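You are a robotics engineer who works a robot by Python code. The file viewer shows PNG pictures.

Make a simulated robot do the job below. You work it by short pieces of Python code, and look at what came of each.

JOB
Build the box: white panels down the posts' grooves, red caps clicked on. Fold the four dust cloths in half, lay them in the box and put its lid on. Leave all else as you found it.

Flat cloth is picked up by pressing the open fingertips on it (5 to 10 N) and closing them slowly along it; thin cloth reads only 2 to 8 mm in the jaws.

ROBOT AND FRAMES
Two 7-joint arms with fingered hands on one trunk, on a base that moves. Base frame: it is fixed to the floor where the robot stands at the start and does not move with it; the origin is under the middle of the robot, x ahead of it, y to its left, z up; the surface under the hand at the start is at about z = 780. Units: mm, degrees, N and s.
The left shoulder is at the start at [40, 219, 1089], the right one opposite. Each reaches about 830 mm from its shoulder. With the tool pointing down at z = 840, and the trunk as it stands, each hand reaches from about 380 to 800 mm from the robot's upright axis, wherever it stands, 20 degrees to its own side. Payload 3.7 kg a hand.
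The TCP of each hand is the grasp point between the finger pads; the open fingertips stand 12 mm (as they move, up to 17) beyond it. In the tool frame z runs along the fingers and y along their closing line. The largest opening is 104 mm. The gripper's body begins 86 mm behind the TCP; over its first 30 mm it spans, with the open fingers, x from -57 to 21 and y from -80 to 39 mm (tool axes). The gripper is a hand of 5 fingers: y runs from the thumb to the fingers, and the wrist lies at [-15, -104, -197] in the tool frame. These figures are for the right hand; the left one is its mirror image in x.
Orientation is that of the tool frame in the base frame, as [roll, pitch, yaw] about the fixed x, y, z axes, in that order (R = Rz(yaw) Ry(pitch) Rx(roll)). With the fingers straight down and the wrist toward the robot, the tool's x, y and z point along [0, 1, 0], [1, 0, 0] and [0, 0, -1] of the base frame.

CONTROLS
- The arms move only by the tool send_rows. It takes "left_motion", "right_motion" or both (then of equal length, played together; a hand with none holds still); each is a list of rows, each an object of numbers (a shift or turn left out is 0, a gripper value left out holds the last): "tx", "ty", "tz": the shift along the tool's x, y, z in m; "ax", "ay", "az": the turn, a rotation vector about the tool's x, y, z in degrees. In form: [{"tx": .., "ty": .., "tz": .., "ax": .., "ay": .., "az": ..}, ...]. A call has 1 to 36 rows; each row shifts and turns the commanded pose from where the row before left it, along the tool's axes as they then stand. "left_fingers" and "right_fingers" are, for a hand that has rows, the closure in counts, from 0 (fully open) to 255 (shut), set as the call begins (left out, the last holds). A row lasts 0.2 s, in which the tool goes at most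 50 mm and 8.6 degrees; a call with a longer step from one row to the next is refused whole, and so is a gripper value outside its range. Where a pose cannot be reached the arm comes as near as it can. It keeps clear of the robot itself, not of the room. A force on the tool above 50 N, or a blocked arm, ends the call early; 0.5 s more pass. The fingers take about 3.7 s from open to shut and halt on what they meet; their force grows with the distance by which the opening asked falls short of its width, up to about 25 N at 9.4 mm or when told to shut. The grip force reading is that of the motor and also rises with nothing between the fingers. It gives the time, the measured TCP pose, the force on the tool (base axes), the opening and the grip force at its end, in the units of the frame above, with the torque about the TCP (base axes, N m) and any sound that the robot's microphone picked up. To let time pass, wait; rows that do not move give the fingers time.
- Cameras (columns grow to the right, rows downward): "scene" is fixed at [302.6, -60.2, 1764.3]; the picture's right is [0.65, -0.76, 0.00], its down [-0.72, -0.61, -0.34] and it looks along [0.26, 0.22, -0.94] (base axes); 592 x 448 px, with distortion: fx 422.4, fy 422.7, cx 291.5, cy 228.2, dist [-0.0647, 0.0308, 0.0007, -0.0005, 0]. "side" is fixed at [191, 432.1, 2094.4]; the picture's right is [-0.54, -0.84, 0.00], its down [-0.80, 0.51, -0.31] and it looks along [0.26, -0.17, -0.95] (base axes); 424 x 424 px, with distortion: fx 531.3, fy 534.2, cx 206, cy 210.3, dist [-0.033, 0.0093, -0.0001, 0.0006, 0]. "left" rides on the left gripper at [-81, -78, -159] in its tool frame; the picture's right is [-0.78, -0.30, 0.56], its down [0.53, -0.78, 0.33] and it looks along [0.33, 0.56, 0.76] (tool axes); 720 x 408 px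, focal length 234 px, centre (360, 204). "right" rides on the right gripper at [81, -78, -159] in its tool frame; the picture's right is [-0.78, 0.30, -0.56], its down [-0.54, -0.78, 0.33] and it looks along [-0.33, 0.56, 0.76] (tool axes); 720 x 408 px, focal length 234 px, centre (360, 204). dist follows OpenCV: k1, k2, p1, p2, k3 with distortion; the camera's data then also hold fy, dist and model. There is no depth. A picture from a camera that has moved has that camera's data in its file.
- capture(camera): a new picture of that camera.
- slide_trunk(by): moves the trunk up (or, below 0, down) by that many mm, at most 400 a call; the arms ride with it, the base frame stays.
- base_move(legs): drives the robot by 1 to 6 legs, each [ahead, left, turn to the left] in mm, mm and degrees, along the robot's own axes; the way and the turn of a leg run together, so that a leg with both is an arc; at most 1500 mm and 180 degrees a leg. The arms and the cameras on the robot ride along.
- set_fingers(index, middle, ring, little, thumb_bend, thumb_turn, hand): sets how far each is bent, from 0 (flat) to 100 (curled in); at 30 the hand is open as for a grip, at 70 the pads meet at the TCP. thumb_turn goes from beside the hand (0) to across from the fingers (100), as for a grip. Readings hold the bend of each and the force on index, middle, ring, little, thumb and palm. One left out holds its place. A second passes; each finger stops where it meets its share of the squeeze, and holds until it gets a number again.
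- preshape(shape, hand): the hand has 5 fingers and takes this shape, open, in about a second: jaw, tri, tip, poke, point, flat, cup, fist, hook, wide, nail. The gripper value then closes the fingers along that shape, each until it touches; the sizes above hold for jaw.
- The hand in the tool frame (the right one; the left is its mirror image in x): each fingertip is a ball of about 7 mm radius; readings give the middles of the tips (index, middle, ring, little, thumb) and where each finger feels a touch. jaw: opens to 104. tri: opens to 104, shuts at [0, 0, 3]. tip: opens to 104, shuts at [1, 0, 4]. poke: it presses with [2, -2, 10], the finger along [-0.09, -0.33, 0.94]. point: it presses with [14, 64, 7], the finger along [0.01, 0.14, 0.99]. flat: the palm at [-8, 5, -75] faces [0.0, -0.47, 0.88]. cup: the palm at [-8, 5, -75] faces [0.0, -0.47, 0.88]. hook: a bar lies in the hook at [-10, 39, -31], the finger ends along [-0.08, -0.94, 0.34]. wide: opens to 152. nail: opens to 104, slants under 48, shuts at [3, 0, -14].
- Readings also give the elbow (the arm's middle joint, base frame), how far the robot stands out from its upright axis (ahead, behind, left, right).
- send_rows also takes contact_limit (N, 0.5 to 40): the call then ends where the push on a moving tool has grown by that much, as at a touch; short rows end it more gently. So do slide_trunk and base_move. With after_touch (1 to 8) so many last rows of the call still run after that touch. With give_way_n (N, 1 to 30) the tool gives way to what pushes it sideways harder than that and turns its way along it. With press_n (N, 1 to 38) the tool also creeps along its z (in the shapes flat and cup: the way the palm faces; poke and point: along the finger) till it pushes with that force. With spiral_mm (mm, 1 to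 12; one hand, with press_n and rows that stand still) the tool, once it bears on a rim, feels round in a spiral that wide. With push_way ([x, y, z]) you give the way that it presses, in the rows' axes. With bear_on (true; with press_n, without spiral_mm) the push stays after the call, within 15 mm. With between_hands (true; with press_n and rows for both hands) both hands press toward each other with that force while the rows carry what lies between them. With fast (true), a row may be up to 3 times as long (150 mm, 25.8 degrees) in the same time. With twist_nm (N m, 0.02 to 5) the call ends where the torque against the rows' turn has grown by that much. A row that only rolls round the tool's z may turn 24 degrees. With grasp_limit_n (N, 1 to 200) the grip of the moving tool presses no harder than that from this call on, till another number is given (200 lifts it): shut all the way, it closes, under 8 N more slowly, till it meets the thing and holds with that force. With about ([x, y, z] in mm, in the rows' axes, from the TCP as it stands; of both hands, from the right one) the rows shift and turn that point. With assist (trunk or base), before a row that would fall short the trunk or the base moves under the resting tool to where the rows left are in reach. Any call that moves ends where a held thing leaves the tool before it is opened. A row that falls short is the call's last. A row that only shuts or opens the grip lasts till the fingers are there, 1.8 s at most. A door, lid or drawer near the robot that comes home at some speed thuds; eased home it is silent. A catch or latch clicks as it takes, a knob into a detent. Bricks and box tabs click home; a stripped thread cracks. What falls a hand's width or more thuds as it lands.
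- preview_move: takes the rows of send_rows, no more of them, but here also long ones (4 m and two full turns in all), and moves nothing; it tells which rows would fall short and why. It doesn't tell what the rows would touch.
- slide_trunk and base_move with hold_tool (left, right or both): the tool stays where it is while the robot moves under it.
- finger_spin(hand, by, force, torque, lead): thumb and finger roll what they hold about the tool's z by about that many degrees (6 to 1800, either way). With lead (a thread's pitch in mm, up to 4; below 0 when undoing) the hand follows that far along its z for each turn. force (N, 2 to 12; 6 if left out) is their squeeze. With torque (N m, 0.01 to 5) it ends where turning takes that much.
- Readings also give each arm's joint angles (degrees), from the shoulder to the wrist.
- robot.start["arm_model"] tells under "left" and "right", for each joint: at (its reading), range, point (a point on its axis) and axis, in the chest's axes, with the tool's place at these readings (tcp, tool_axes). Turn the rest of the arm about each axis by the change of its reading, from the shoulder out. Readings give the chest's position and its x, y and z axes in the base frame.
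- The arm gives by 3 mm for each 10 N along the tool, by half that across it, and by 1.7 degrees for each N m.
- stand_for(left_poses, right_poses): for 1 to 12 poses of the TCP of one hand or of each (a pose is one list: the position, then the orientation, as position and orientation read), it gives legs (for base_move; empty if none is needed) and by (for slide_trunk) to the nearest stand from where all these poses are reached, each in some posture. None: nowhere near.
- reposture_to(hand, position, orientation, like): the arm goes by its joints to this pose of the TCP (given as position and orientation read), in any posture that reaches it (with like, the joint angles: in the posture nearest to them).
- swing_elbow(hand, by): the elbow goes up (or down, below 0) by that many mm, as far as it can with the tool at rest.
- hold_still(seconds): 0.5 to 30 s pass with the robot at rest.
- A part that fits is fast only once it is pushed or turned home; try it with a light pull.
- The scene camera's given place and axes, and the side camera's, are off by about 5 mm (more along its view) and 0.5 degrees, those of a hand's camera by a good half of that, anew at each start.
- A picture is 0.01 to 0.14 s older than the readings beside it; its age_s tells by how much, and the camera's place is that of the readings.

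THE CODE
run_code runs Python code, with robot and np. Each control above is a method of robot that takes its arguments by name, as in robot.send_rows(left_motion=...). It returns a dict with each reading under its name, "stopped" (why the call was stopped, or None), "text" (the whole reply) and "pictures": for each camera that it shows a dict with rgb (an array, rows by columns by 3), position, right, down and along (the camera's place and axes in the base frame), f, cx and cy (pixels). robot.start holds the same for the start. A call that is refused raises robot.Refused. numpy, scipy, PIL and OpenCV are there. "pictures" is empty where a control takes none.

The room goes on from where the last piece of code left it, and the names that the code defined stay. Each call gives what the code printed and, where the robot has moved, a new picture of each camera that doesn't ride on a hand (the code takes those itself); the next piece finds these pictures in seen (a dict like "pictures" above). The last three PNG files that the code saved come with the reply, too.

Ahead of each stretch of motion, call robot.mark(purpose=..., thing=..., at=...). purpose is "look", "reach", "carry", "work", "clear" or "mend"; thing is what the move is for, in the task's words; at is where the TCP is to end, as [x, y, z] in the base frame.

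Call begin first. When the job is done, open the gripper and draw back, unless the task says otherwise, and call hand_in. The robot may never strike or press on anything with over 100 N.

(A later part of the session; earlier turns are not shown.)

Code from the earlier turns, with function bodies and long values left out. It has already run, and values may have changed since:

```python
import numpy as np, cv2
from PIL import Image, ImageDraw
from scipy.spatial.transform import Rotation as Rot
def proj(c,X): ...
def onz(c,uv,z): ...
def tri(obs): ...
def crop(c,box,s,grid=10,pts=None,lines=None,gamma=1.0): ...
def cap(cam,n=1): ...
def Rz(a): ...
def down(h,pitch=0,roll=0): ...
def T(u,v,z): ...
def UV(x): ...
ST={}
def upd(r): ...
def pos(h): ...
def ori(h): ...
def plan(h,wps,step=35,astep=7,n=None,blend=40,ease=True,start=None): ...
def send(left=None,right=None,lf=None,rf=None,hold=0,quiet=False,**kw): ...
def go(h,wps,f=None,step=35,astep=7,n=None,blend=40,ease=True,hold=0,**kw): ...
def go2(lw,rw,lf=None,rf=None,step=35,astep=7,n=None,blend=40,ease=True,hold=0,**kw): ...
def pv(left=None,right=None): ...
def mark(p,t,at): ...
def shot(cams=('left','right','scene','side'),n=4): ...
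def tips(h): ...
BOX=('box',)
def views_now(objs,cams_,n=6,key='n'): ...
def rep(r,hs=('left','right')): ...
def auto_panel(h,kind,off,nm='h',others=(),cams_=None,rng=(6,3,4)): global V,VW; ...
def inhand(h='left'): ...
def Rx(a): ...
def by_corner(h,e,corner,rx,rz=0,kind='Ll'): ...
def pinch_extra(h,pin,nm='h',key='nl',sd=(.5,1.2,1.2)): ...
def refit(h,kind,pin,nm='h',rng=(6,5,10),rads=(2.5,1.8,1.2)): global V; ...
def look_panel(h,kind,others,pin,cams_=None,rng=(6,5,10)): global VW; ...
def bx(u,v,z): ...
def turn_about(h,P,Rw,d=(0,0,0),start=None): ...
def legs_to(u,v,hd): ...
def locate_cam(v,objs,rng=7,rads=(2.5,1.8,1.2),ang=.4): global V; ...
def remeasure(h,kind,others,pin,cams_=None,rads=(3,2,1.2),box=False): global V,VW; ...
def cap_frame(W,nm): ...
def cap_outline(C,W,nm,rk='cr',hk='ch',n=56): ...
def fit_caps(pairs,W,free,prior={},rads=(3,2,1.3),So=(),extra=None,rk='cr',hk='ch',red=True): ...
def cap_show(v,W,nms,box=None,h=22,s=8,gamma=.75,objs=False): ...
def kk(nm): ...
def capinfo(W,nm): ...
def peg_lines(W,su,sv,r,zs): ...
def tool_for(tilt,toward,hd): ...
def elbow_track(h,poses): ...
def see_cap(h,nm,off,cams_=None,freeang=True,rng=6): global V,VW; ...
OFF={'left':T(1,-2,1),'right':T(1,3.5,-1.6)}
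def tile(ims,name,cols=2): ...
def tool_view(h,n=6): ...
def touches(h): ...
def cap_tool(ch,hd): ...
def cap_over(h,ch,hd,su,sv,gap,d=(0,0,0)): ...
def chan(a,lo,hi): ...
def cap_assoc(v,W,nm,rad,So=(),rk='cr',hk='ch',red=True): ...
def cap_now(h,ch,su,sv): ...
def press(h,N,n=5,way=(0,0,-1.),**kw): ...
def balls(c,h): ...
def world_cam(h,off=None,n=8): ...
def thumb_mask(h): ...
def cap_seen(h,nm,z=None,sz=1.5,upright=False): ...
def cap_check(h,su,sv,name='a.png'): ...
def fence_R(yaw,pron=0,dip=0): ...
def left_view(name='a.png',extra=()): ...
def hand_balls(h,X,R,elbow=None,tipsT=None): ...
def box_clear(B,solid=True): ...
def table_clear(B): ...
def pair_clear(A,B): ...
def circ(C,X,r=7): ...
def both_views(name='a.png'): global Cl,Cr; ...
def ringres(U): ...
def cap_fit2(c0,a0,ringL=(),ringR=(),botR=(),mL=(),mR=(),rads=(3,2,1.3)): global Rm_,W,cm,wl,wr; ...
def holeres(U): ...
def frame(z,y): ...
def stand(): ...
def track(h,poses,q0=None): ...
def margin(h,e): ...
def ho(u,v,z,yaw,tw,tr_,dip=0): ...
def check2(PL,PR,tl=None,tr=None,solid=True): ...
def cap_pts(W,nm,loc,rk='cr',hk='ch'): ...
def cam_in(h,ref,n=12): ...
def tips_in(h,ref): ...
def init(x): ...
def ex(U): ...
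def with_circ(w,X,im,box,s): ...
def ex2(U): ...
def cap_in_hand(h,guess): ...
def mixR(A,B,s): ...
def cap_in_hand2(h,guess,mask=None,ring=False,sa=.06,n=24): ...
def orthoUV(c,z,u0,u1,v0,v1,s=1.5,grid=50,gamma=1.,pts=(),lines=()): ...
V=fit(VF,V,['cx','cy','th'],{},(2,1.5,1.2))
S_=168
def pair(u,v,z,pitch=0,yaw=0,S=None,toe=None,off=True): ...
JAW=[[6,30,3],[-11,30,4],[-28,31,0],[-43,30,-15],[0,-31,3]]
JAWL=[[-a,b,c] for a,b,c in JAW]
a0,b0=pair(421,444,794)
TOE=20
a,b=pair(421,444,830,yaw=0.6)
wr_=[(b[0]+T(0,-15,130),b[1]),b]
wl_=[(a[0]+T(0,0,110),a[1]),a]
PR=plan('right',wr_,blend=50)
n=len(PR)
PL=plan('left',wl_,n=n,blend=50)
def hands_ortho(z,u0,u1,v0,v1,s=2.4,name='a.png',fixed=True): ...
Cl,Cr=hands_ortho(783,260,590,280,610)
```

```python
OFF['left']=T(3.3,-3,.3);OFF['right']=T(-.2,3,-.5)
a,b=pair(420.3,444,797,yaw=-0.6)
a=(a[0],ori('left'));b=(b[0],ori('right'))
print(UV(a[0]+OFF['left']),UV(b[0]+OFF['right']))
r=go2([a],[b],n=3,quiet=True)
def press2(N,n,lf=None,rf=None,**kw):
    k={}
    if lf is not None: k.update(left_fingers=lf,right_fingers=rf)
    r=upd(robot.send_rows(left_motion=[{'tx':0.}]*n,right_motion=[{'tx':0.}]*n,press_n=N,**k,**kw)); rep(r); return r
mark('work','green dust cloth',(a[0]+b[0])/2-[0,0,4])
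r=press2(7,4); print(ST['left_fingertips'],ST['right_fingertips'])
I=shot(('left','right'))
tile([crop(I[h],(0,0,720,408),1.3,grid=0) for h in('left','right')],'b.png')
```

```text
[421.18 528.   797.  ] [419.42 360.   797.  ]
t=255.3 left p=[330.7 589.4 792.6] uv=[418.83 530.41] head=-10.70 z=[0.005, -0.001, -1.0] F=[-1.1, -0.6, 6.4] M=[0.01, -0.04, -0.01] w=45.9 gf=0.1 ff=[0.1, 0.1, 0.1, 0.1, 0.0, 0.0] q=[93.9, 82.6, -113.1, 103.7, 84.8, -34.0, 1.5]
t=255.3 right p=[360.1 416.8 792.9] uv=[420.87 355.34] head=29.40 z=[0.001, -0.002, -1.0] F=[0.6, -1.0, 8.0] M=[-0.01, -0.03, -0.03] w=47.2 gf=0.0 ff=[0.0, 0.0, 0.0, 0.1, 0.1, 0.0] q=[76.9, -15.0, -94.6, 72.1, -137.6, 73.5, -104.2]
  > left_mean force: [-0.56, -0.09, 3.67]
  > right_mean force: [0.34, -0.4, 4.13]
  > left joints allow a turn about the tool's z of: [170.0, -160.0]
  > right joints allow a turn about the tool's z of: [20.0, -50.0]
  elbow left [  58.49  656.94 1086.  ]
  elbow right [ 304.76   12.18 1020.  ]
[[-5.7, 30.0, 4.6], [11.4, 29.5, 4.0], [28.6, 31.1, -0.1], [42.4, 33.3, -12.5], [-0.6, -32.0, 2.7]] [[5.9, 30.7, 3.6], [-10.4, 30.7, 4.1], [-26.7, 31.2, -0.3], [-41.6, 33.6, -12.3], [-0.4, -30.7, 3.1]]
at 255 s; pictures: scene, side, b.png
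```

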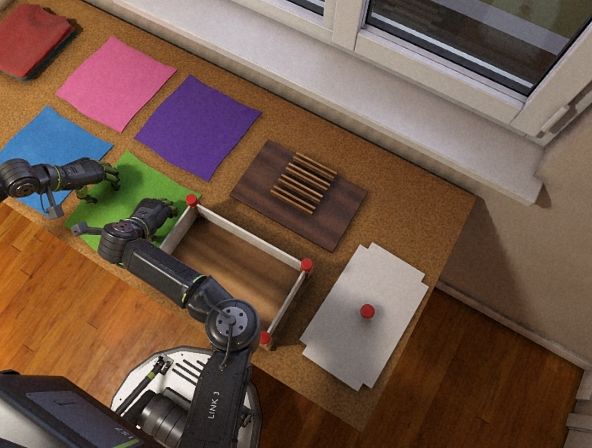

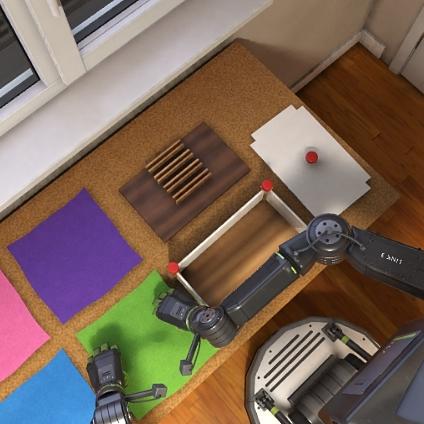

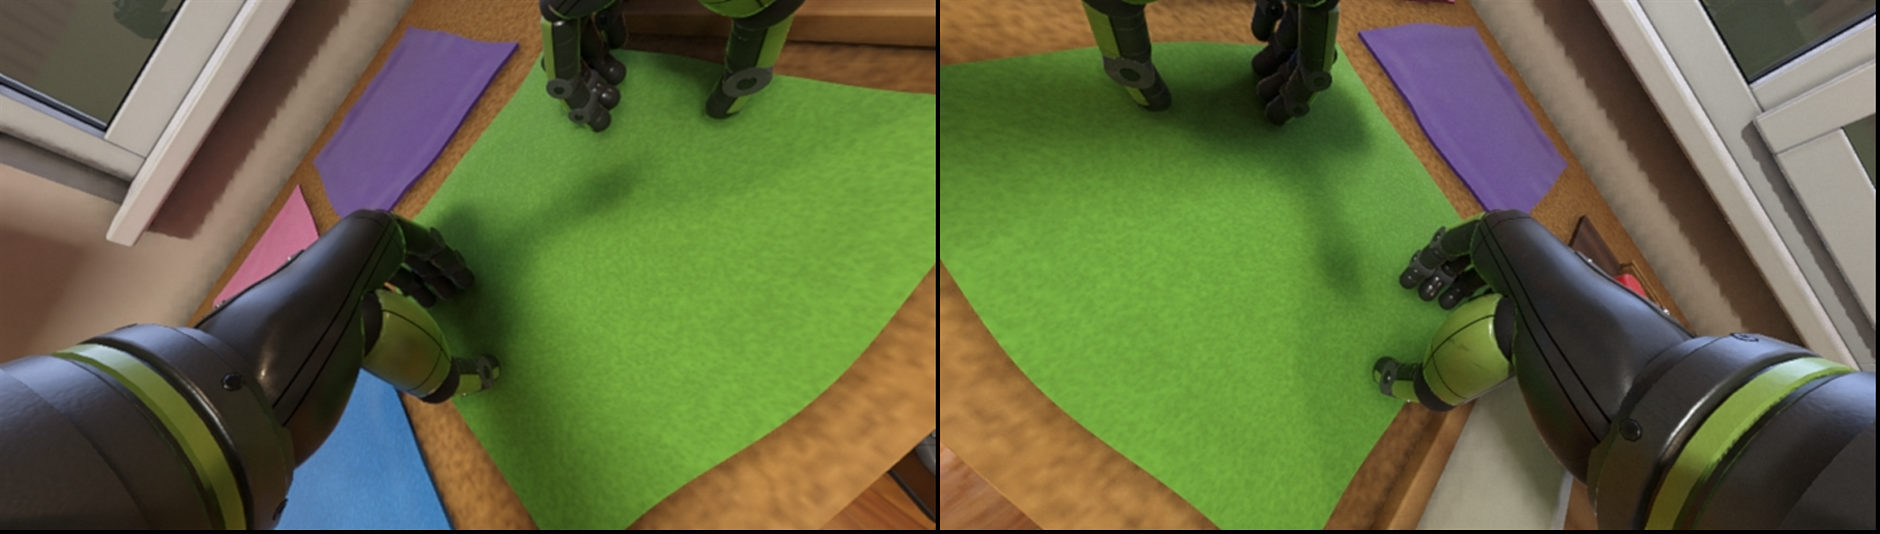

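```python
import inspect
Cl,Cr=hands_ortho(783,270,580,290,600,2.2)
tile([Image.fromarray(Cl['rgb']),Image.fromarray(Cr['rgb']),Image.fromarray(cap('scene',4)['rgb']),Image.fromarray(cap('side',4)['rgb'])],'b.png')
print(ST['left_force'],ST['right_force'],ST['left_fingertips'],ST['left_width'])
```

```text
[-1.1, -0.6, 6.4] [0.6, -1.0, 8.0] [[-5.7, 30.0, 4.6], [11.4, 29.5, 4.0], [28.6, 31.1, -0.1], [42.4, 33.3, -12.5], [-0.6, -32.0, 2.7]] 45.9
at 255 s; pictures: a.png, b.png
```

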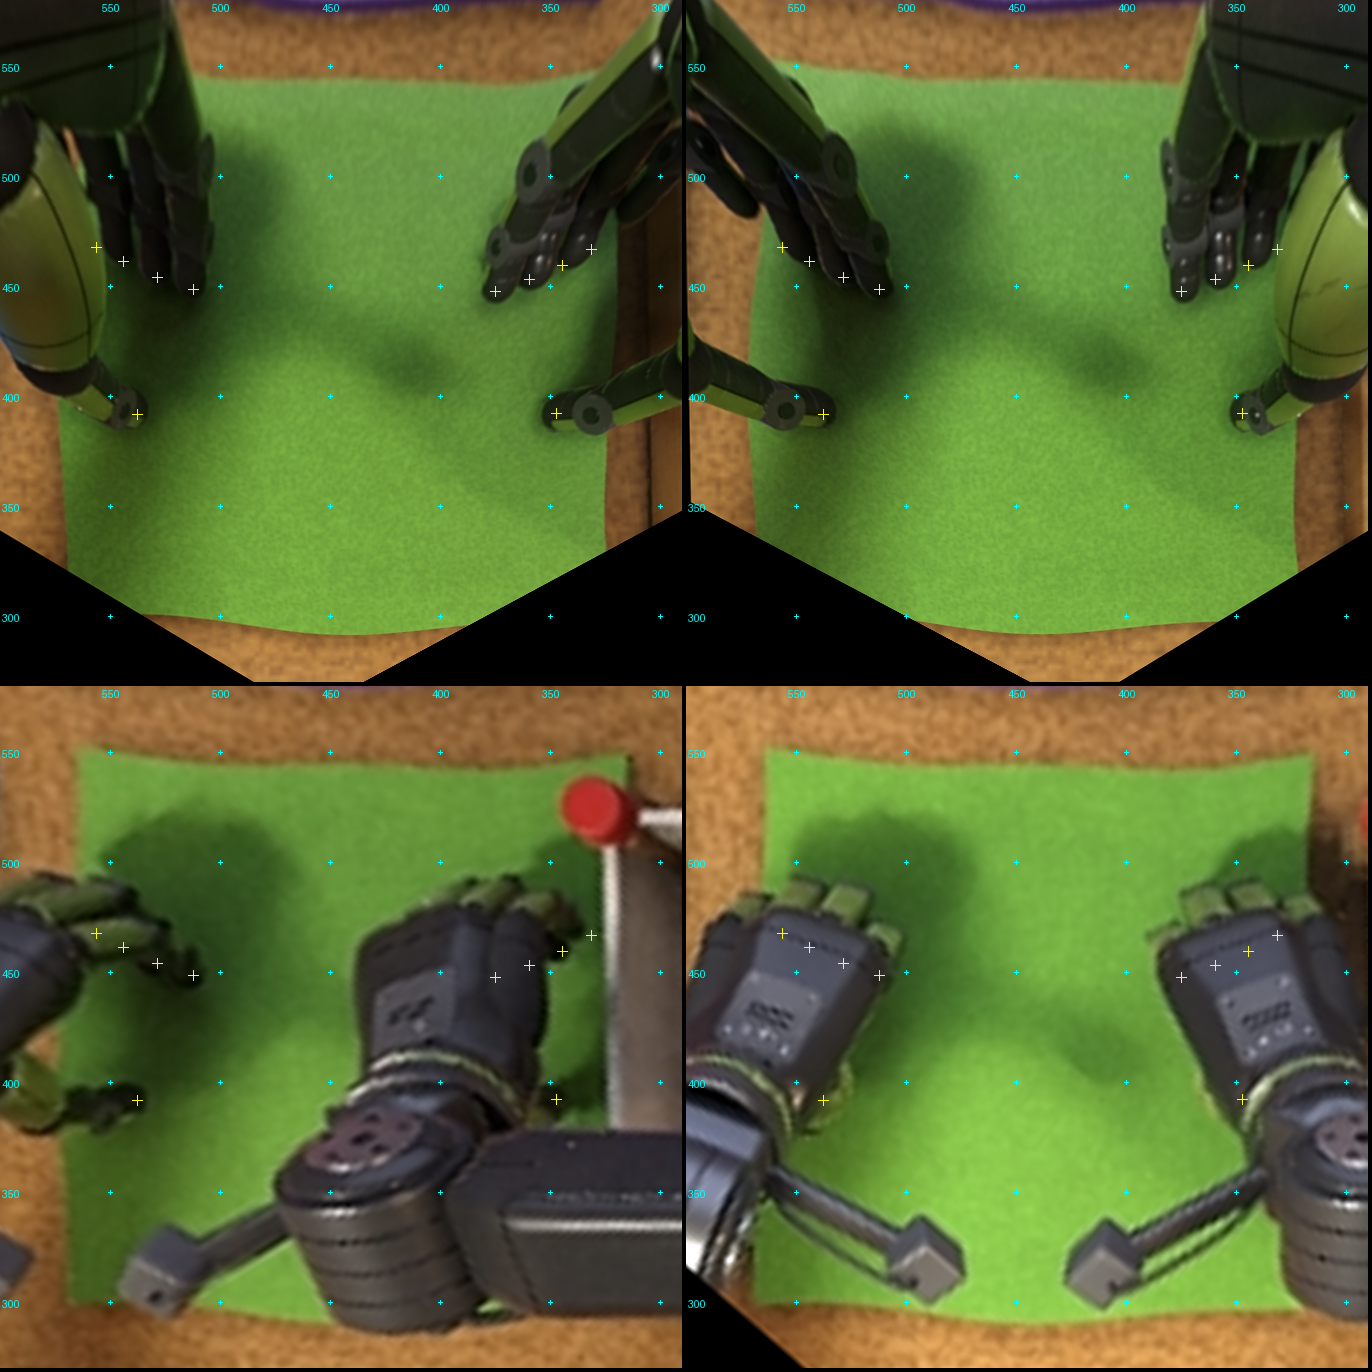

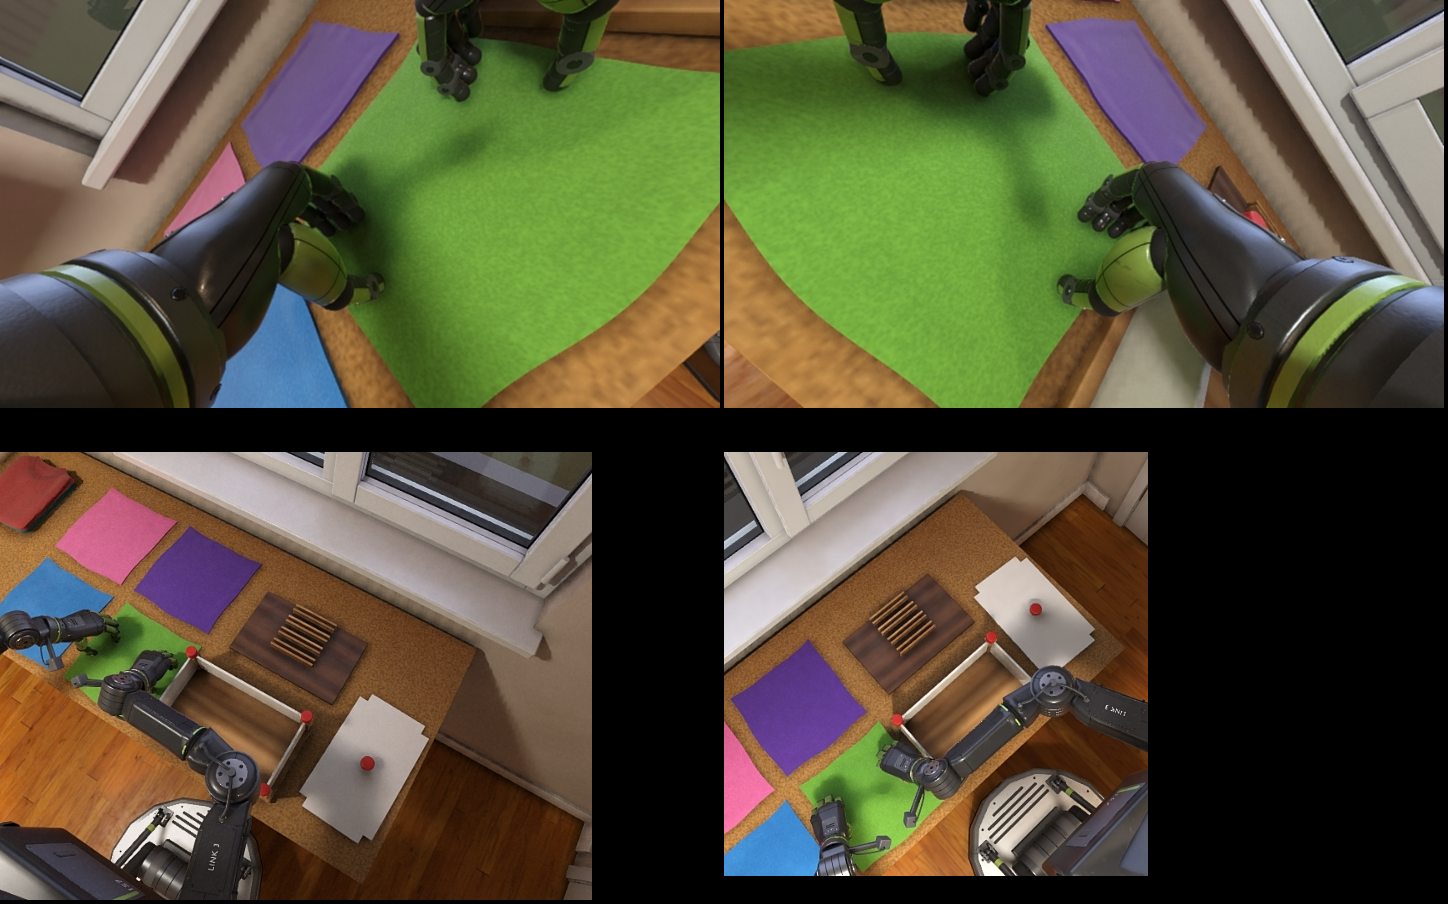

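```python
mark('work','green dust cloth: pinch up its midline',pos('right'))
r=press2(7,10,lf=255,rf=255)
print(r['text'][-900:])
Cl,Cr=hands_ortho(783,270,580,290,600,2.2)
tile([Image.fromarray(Cl['rgb']),Image.fromarray(Cr['rgb'])],'b.png')
```

```text
t=260.0 left p=[332.2 589.2 792.1] uv=[420.28 529.98] head=-10.30 z=[0.011, 0.002, -1.0] F=[0.1, -0.8, 8.3] M=[0.0, -0.04, 0.02] w=0.0 gf=25.0 ff=[0.0, 0.0, 0.0, 0.1, 0.0, 0.0] q=[93.7, 82.6, -113.0, 104.1, 83.3, -33.7, 3.1]
t=260.0 right p=[359.4 418.9 794.8] uv=[420.51 357.52] head=29.60 z=[0.001, 0.005, -1.0] F=[1.2, 5.6, 6.3] M=[0.07, -0.04, 0.0] w=0.0 gf=25.8 ff=[0.1, 0.0, 0.1, 0.0, 0.0, 0.0] q=[77.1, -14.9, -94.5, 72.5, -137.6, 73.3, -104.0]
  > left_mean force: [0.78, -1.45, 6.78]
  > right_mean force: [0.76, 4.24, 7.75]
  > left joints allow a turn about the tool's z of: [170.0, -160.0]
  > right joints allow a turn about the tool's z of: [20.0, -50.0]
  elbow left [  58.49  656.94 1086.  ]
  elbow right [ 305.54   11.34 1021.1 ]
t_orientation: [179.8, -0.2, 119.6]
right_force: [1.2, 5.6, 6.3]
right_mean force: [0.76, 4.24, 7.75]
right_moment: [0.07, -0.04, 0.0]
right_width: 0.0
right_finger_force: 25.8
right_shape: jaw
right_bend: [67.0, 70.0, 72.0, 72.0, 66.0, 100.0]
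right_finger forces: [0.1, 0.0, 0.1, 0.0, 0.0, 0.0]
right_fingertips: [[7.1, 4.9, 5.1], [-11.1, 6.0, 4.5], [-27.8, 0.5, 0.1], [-43.4, 1.2, -12.2], [0.1, -11.2, 1.5]]
right_joint angles: [77.1, -14.9, -94.5, 72.5, -137.6, 73.3, -104.0]
right_elbow: [300.0, 59.0, 1021.1]
left joints allow a turn about the tool's z of: [170.0, -160.0]
right joints allow a turn about the tool's z of: [20.0, -50.0]
trunk travel left (down, up): [-327.0, 144.0]
robot x, y, heading: [-46.8, 115.1, 10.2]
stands out: [510.0, 390.0, 600.0, 280.0]
chest position: [-49.7, 120.2, 1089.3]
chest axes: [[0.9845, 0.1754, -0.0003], [-0.1754, 0.9845, -0.0026], [-0.0002, 0.0026, 1.0]]
at 260 s; pictures: scene, side, a.png, b.png
```

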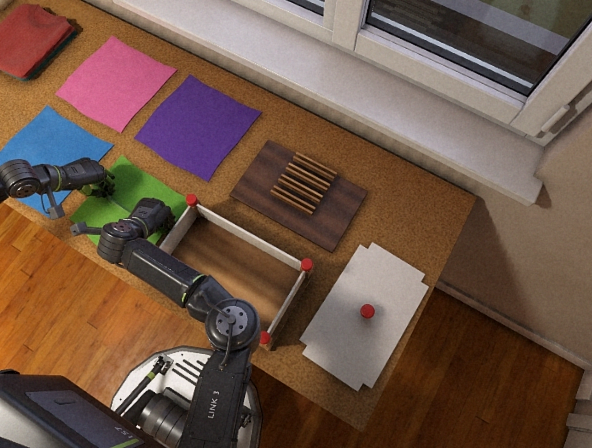

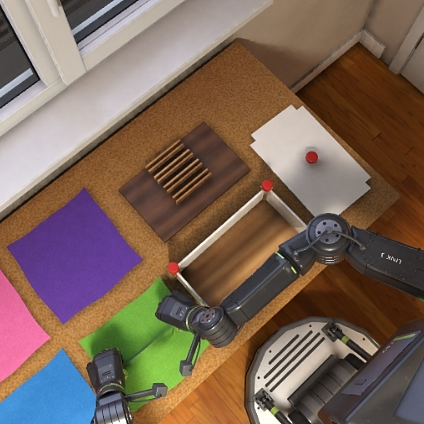

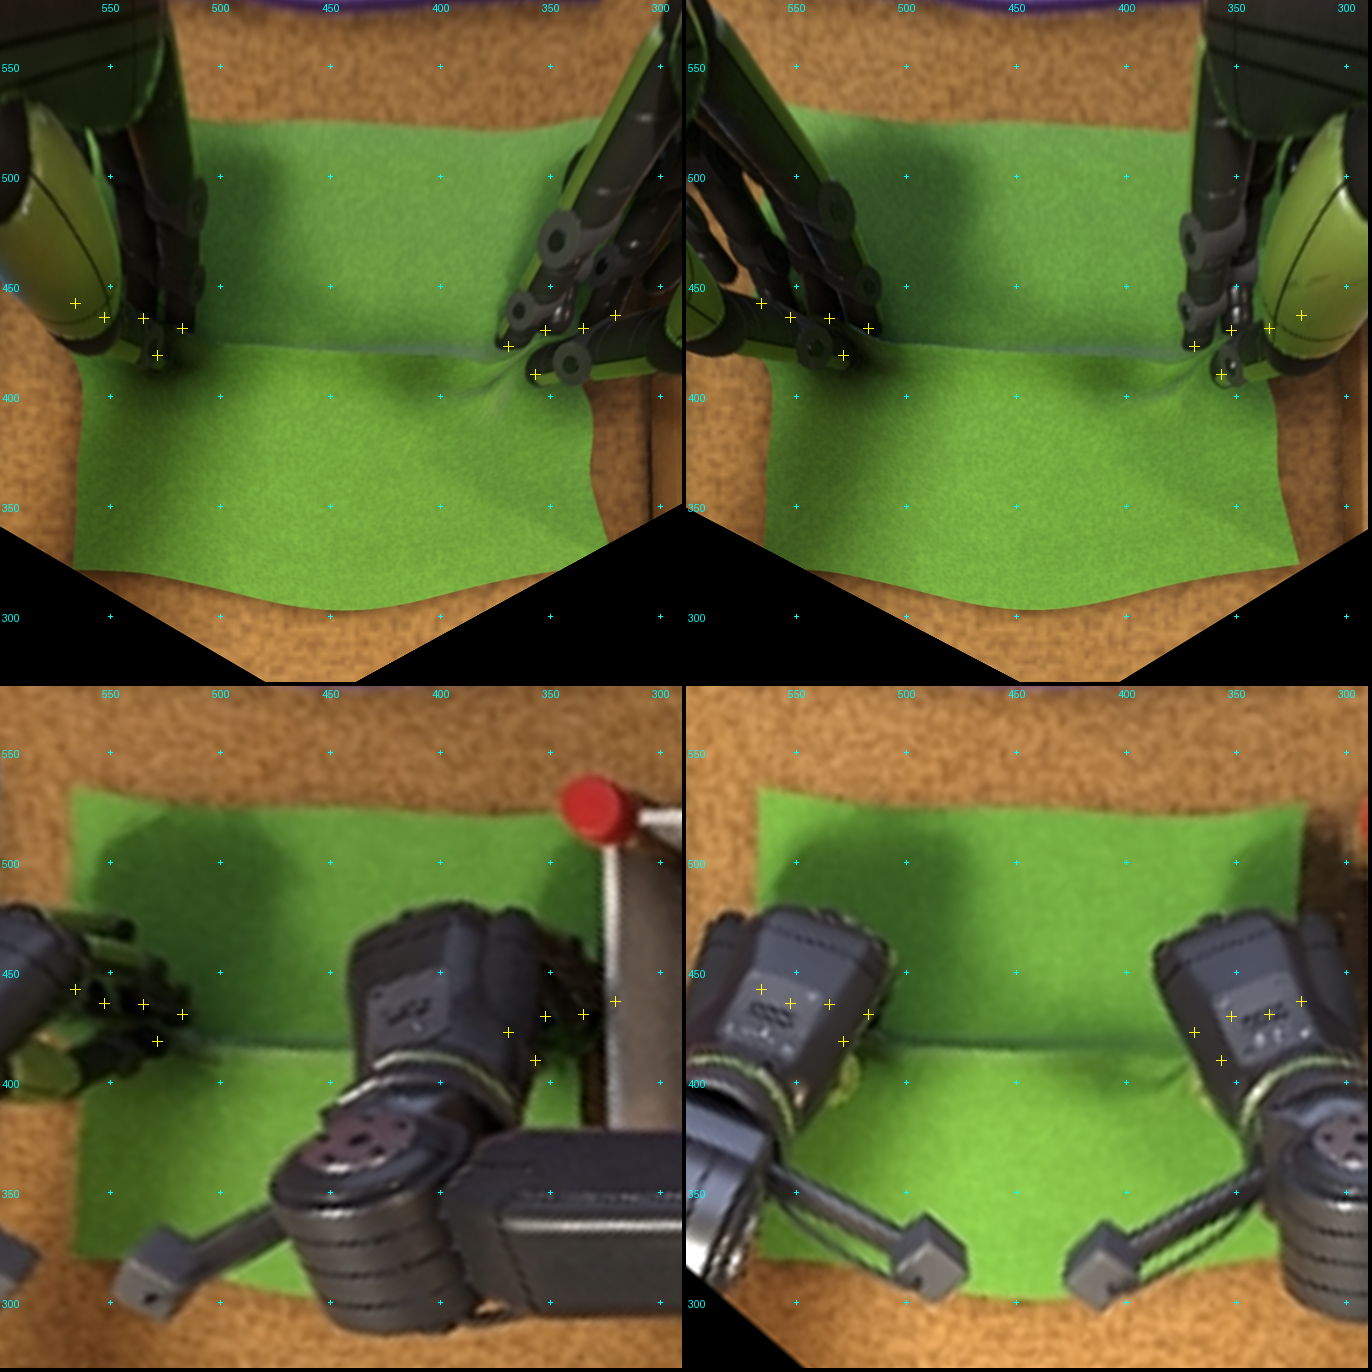

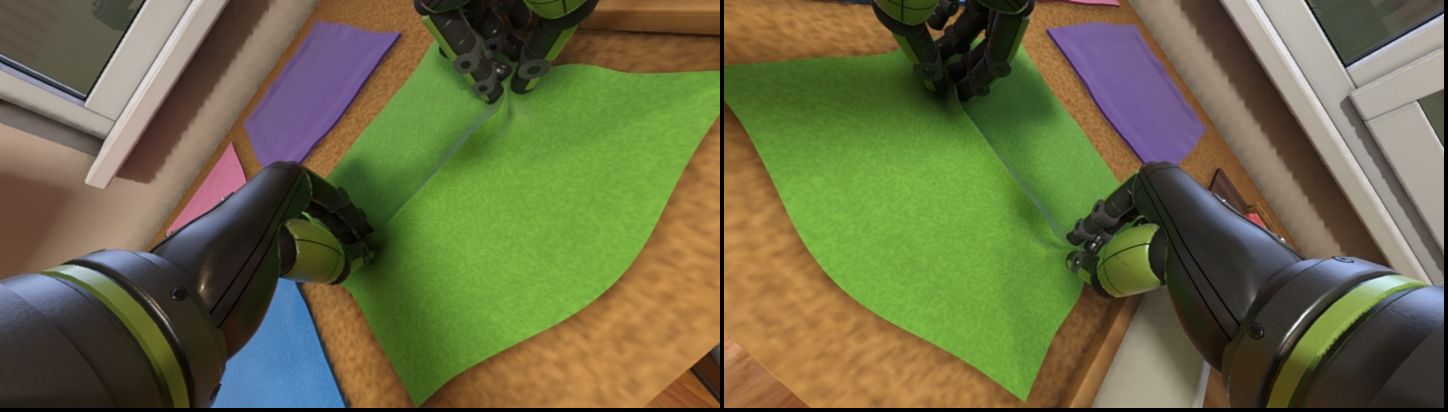

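```python
L,R_=pair(421,444,870,S=165)
print(UV(L[0]),UV(R_[0]),UV(pos('left')),UV(pos('right')))
mark('work','green dust cloth: fold it in half by lifting its midline',R_[0])
r=go2([L],[R_],step=18)
tile([Image.fromarray(cap('left',4)['rgb']),Image.fromarray(cap('right',4)['rgb'])],'b.png')
```

```text
[417.7 529.5 869.7] [421.2 358.5 870.5] [420.28 529.98 792.1 ] [420.51 357.52 794.8 ]
t=261.7 left p=[328.7 588.5 864.7] uv=[416.71 529.83] head=-11.10 z=[-0.012, -0.005, -1.0] F=[0.5, -2.4, -0.6] M=[-0.01, -0.03, 0.03] w=0.0 gf=25.2 ff=[0.0, 0.0, 0.0, 0.0, 0.0, 0.0] q=[99.8, 85.5, -104.9, 106.8, 89.4, -48.3, 0.1]
t=261.7 right p=[360.6 418.8 866. ] uv=[421.68 357.23] head=29.10 z=[-0.005, -0.009, -1.0] F=[-0.7, 2.4, -0.3] M=[0.02, -0.04, -0.05] w=0.0 gf=25.0 ff=[0.1, 0.1, 0.0, 0.1, 0.0, 0.0] q=[84.7, -15.1, -88.9, 74.5, -130.6, 79.5, -106.6]
  > left joints allow a turn about the tool's z of: [170.0, -170.0]
  > right joints allow a turn about the tool's z of: [20.0, -50.0]
  elbow left [  43.7   659.48 1092.1 ]
  elbow right [ 311.89   12.46 1061.8 ]
at 262 s; pictures: scene, side, b.png
```

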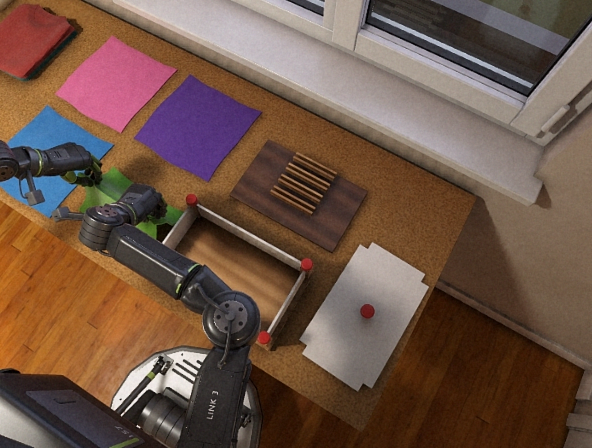

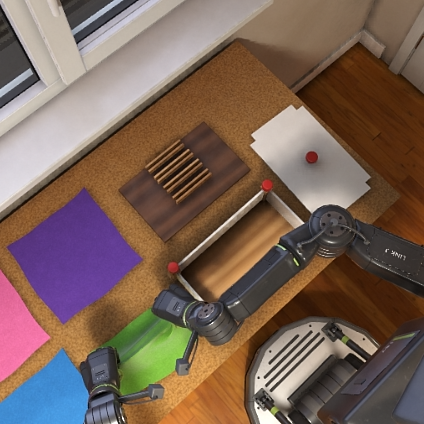

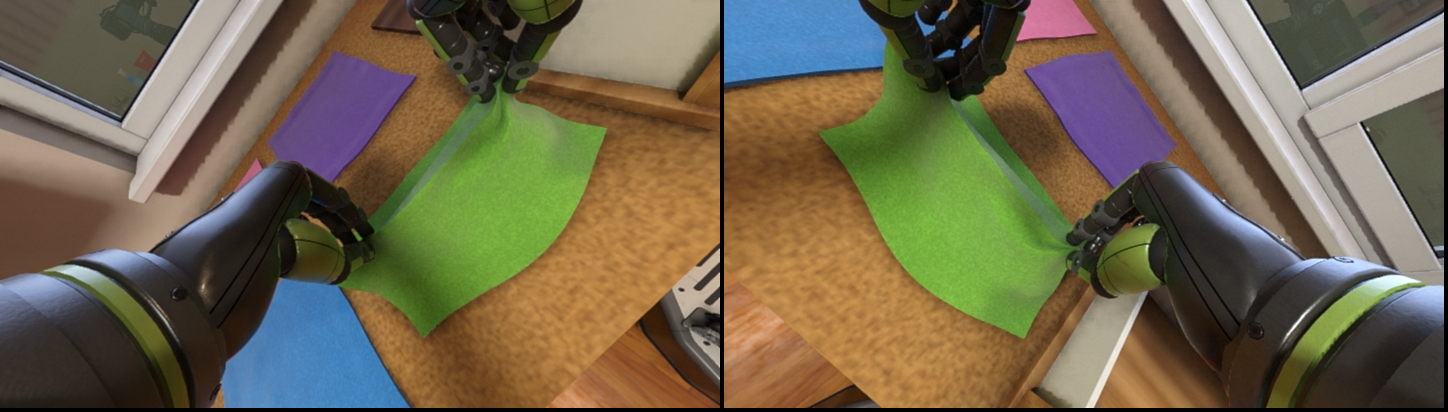

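```python
def plan2(poses,**kw):
    a=plan('left',[p[0] for p in poses],**kw); return a
x=plan('left',[pair(421,444,1010,S=164)[0]],step=25)
print(type(x),len(x),x[0])
```

```text
<class 'list'> 8 (array([328.77, 588.46, 873.76]), array([[ 0.19,  0.98, -0.01],
       [ 0.98, -0.19, -0.  ],
       [-0.01, -0.01, -1.  ]]))
at 262 s; pictures: none, as the robot has not moved
```

```python
def paths(poses,step=30,blend=50,n=None):
    if n is None: n=max(len(plan(h,[p[i] for p in poses],step=step,blend=blend)) for i,h in enumerate(('left','right')))
    return [plan(h,[p[i] for p in poses],n=n,blend=blend) for i,h in enumerate(('left','right'))]
cu,cv=UV([V['cx'],V['cy'],0])[:2]; print(cu,cv,V['th'])
PL,PR=paths([pair(421,444,1015,S=164),pair(500,cv,1015,S=164,yaw=1)])
check2(PL,PR,JAWL,JAW)
print(pv(PL,PR))
```

```text
414.47664207573075 133.15922594791235 10.04931229612596
rows: boxL boxR tabL tabR pair errL errR elbL elbR
[[ 198  201  209  220  230  224  203  181  160  143  129  121  119  118  120  125  128]
 [  30   42   62   84  107  122  122  120  121  125  135  138  138  138  138  132  127]
 [  87  111  140  169  198  220  225  225  225  225  225  225  225  225  225  225  225]
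 [  89  112  141  171  200  221  226  226  226  226  226  226  226  226  226  226  226]
 [  20   20   19   19   19   19   19   19   19   18   18   18   18   18   18   18   18]
 [   0    0    0    0    0    0    0    0    0    0    0    0    0    0    0    0    0]
 [   0    0    0    0    0    0    0    0    0    0    0    0    0    0    0    0    0]
 [1095 1097 1100 1105 1111 1119 1126 1133 1140 1148 1156 1163 1170 1177 1182 1186 1188]
 [1068 1080 1096 1112 1127 1137 1137 1134 1130 1127 1123 1119 1115 1112 1108 1105 1104]]
[ 252.84  518.2  1187.94    0.    111.46   35.5   -95.9   100.23   81.43  -67.5    48.85] [ 290.68 -248.6  1104.1     0.     91.44   33.87  -68.93   99.79 -111.15   84.96 -136.6 ]
every row is in reach
None
at 262 s; pictures: scene, side
```

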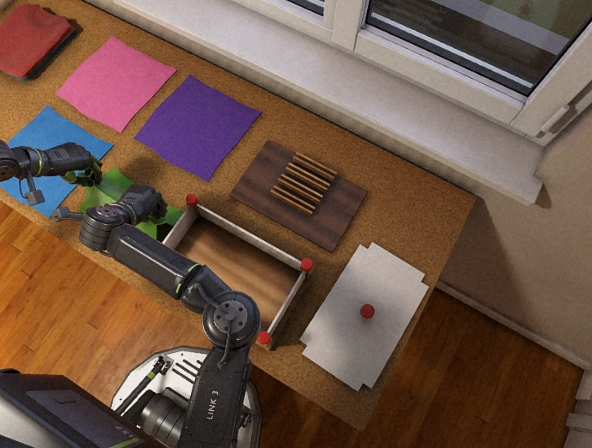

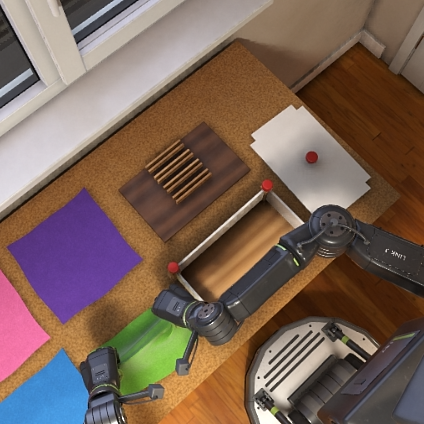

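```python
L,R_=pair(421,444,1020,S=163)
mark('carry','green dust cloth, folded, to the box',R_[0])
r=go2([L],[R_],step=28)
tile([Image.fromarray(cap('left',4)['rgb']),Image.fromarray(cap('right',4)['rgb'])],'b.png')
```

```text
t=263.8 left p=[ 330.3  587.3 1020.3] uv=[418.11 528.4 ] head=-11.00 z=[0.004, 0.003, -1.0] F=[0.0, -0.7, -0.4] M=[-0.01, -0.05, 0.01] w=0.0 gf=25.2 ff=[0.1, 0.0, 0.0, 0.0, 0.0, 0.0] q=[115.3, 81.5, -93.7, 102.6, 97.4, -72.8, 1.2]
t=263.8 right p=[ 359.2  420.9 1020.8] uv=[420.62 359.53] head=29.10 z=[0.001, -0.002, -1.0] F=[-0.1, 0.5, -0.6] M=[0.06, -0.02, -0.01] w=0.0 gf=25.1 ff=[0.1, 0.0, 0.0, 0.0, 0.0, 0.0] q=[109.1, -15.8, -86.4, 69.3, -106.6, 80.5, -111.1]
  > left joints allow a turn about the tool's z of: [110.0, -170.0]
  > right joints allow a turn about the tool's z of: [10.0, -50.0]
  elbow left [  60.31  655.64 1117.  ]
  elbow right [ 294.35   16.15 1189.1 ]
at 264 s; pictures: scene, side, b.png
```

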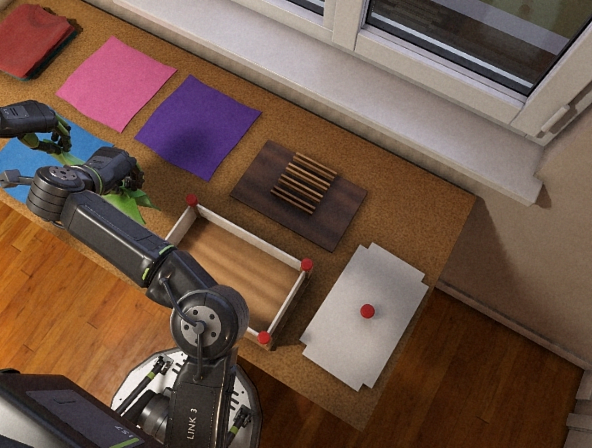

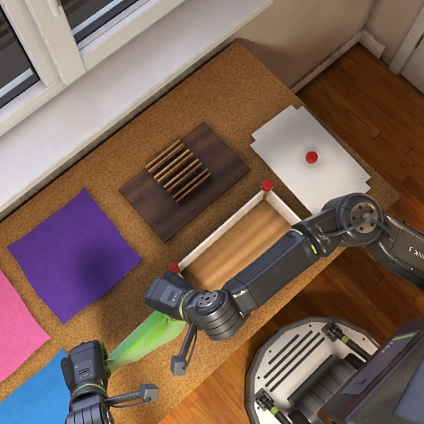

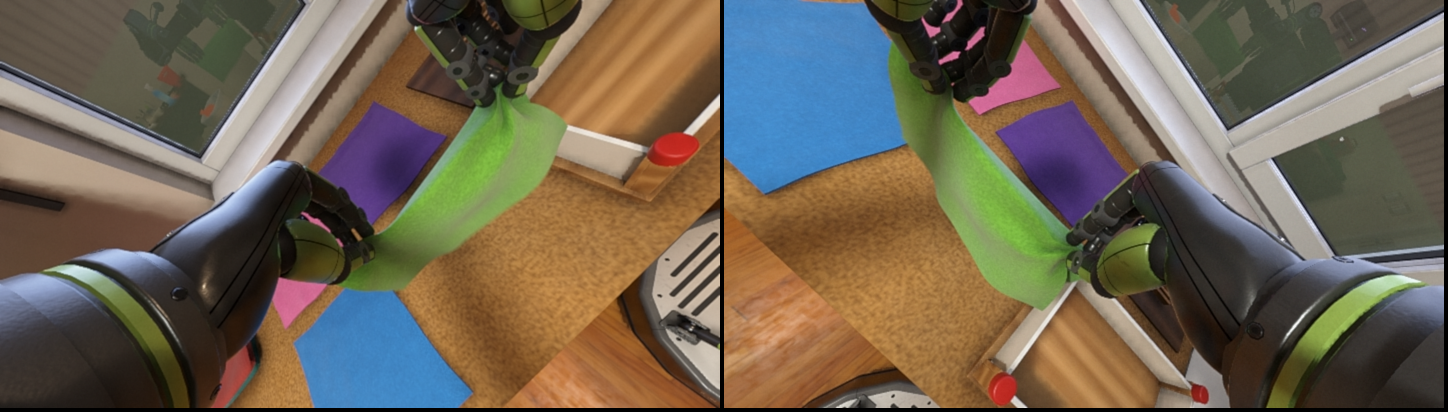

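```python
Cl=world_cam('left');Cr=world_cam('right');VS=views_now([BOX],('scene','side'));Cs,Cd=[v.C(V) for v in VS]
c0=T(421,444,950)
ims=[]
for c,hh in((Cl,150),(Cr,150),(Cs,70),(Cd,85)):
    p=proj(c,c0); 
    ims.append(crop(c,(int(p[0]-hh),max(0,int(p[1]-hh)),int(p[0]+hh),min(c['rgb'].shape[0],int(p[1]+hh))),700/(2*hh),grid=20))
tile(ims,'a.png')
def orthoVZ(c,u,v0,v1,z0,z1,s=2.2):
    vs=np.arange(v1,v0,-1/s);zs=np.arange(z1,z0,-1/s);Z,Vv=np.meshgrid(zs,vs,indexing='ij')
    X=np.stack([np.full_like(Z,u),Vv,Z],-1)@Rz(9).T; uv=proj(c,X).astype(np.float32)
    im=Image.fromarray(cv2.remap(c['rgb'],uv[...,0],uv[...,1],cv2.INTER_CUBIC)); d=ImageDraw.Draw(im)
    for z in range(int(np.ceil(z0/20)*20),int(z1),20):
        d.text((2,(z1-z)*s-4),str(z),fill=(0,255,255))
        for v in range(int(np.ceil(v0/50)*50),int(v1),50):
            a=(v1-v)*s;b=(z1-z)*s; d.line([(a-2,b),(a+2,b)],fill=(0,255,255)); d.line([(a,b-2),(a,b+2)],fill=(0,255,255))
    for v in range(int(np.ceil(v0/50)*50),int(v1),50): d.text(((v1-v)*s-8,2),str(v),fill=(0,255,255))
    return im
tile([orthoVZ(c,421,290,600,820,1050) for c in(Cl,Cr,Cs,Cd)],'b.png')
```

```text
at 266 s; pictures: a.png, b.png
```

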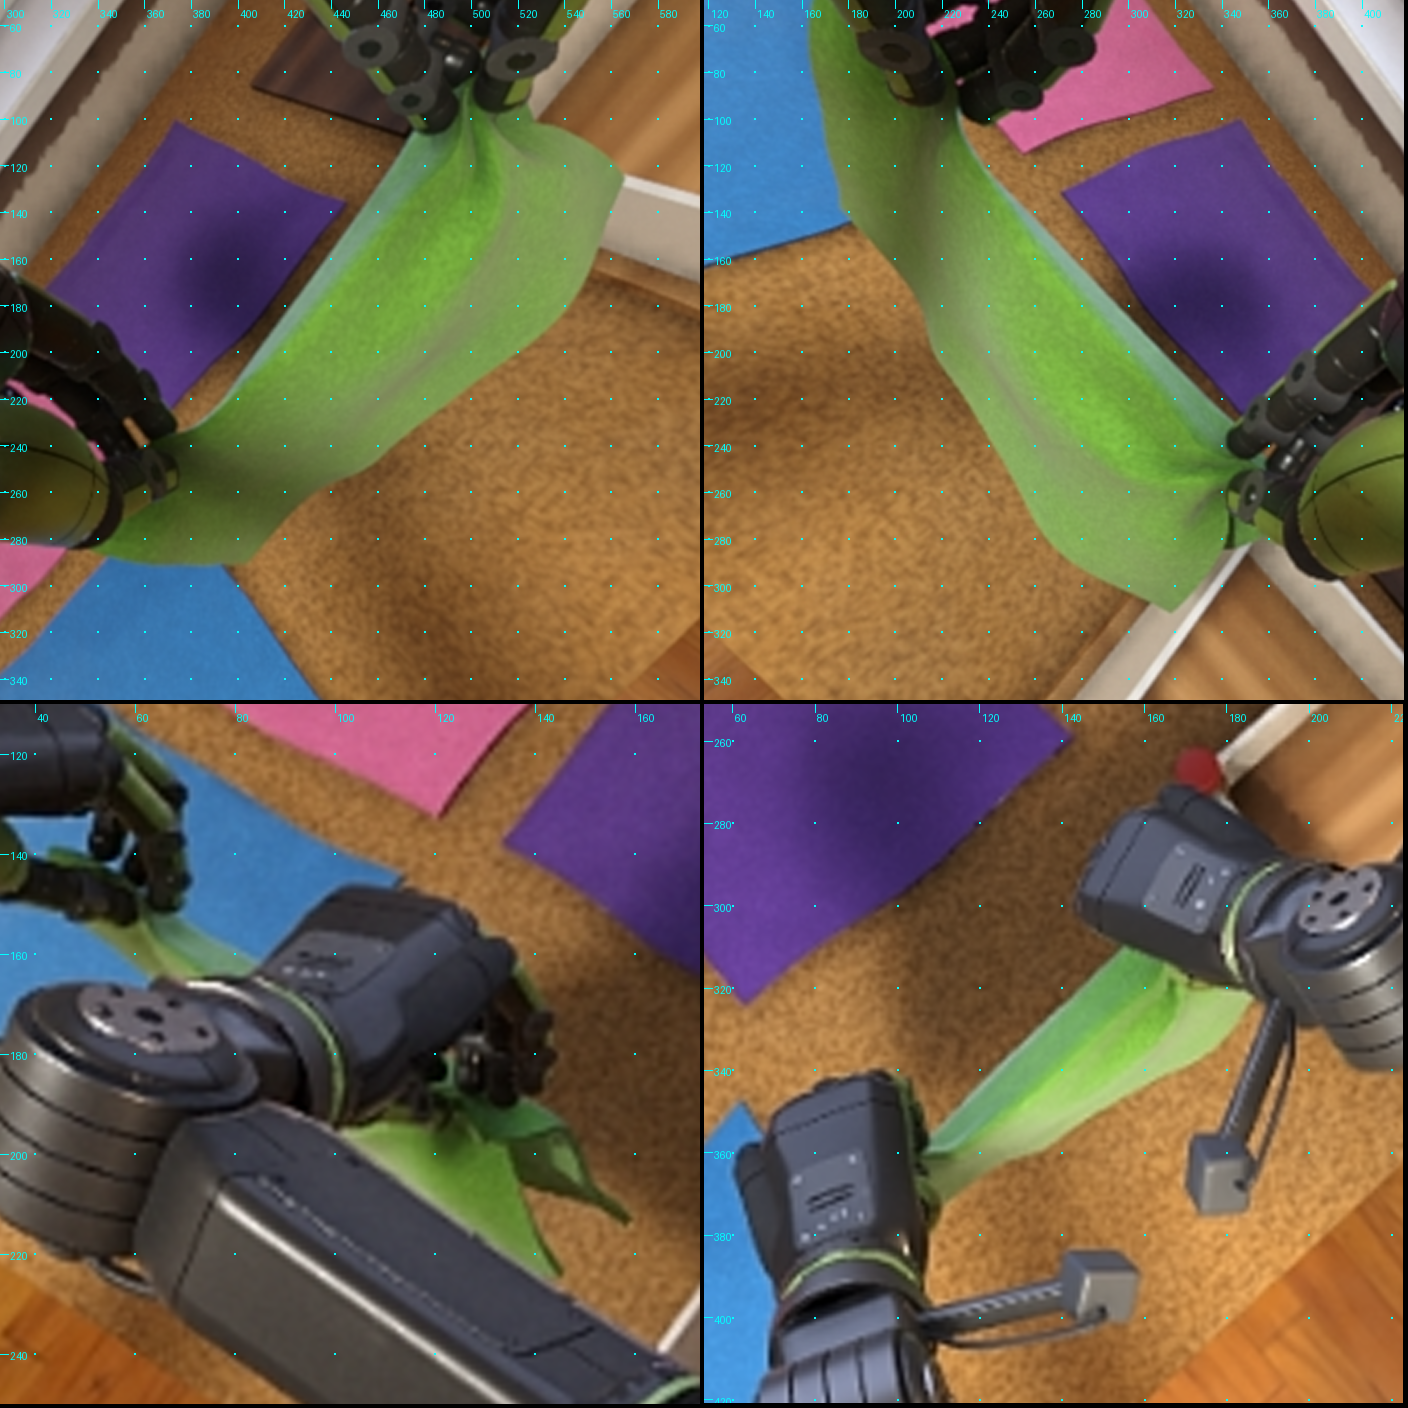

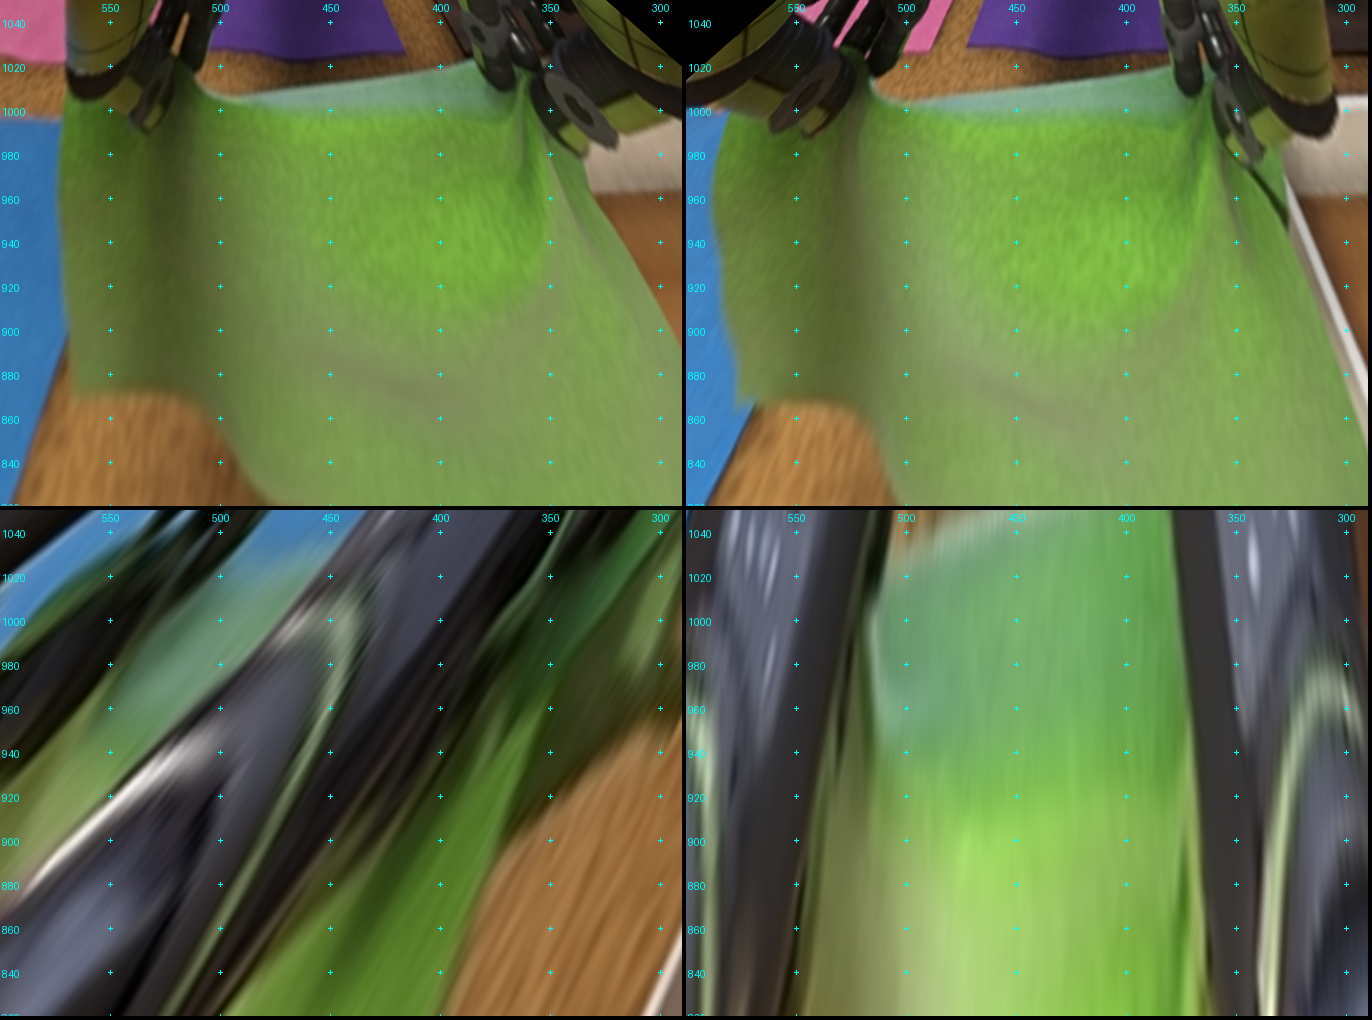

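```python
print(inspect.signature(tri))
def triN(cs,ps):
    A=np.zeros((3,3));b=np.zeros(3);D=[]
    for c,p in zip(cs,ps):
        o=np.array(c['position']);d=onz(c,p,o[2]-100)-o;d/=np.linalg.norm(d);M=np.eye(3)-np.outer(d,d);A+=M;b+=M@o;D.append((M,o))
    X=np.linalg.solve(A,b);return UV(X).round(1),[round(float(np.linalg.norm(M@(X-o))),1) for M,o in D]
print('near right',triN([Cl,Cr,Cs],[(565,123),(318,311),(145,225)]))
print('near left',triN([Cl,Cr],[(403,290),(178,140)]))
for z in(880,900,920): print('far right',z,UV(onz(Cs,(159,214),z)))
```

```text
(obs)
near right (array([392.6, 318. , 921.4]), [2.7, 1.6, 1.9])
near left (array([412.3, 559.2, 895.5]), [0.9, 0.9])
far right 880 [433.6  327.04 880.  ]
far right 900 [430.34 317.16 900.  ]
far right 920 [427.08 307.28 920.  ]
at 266 s; pictures: none, as the robot has not moved
```

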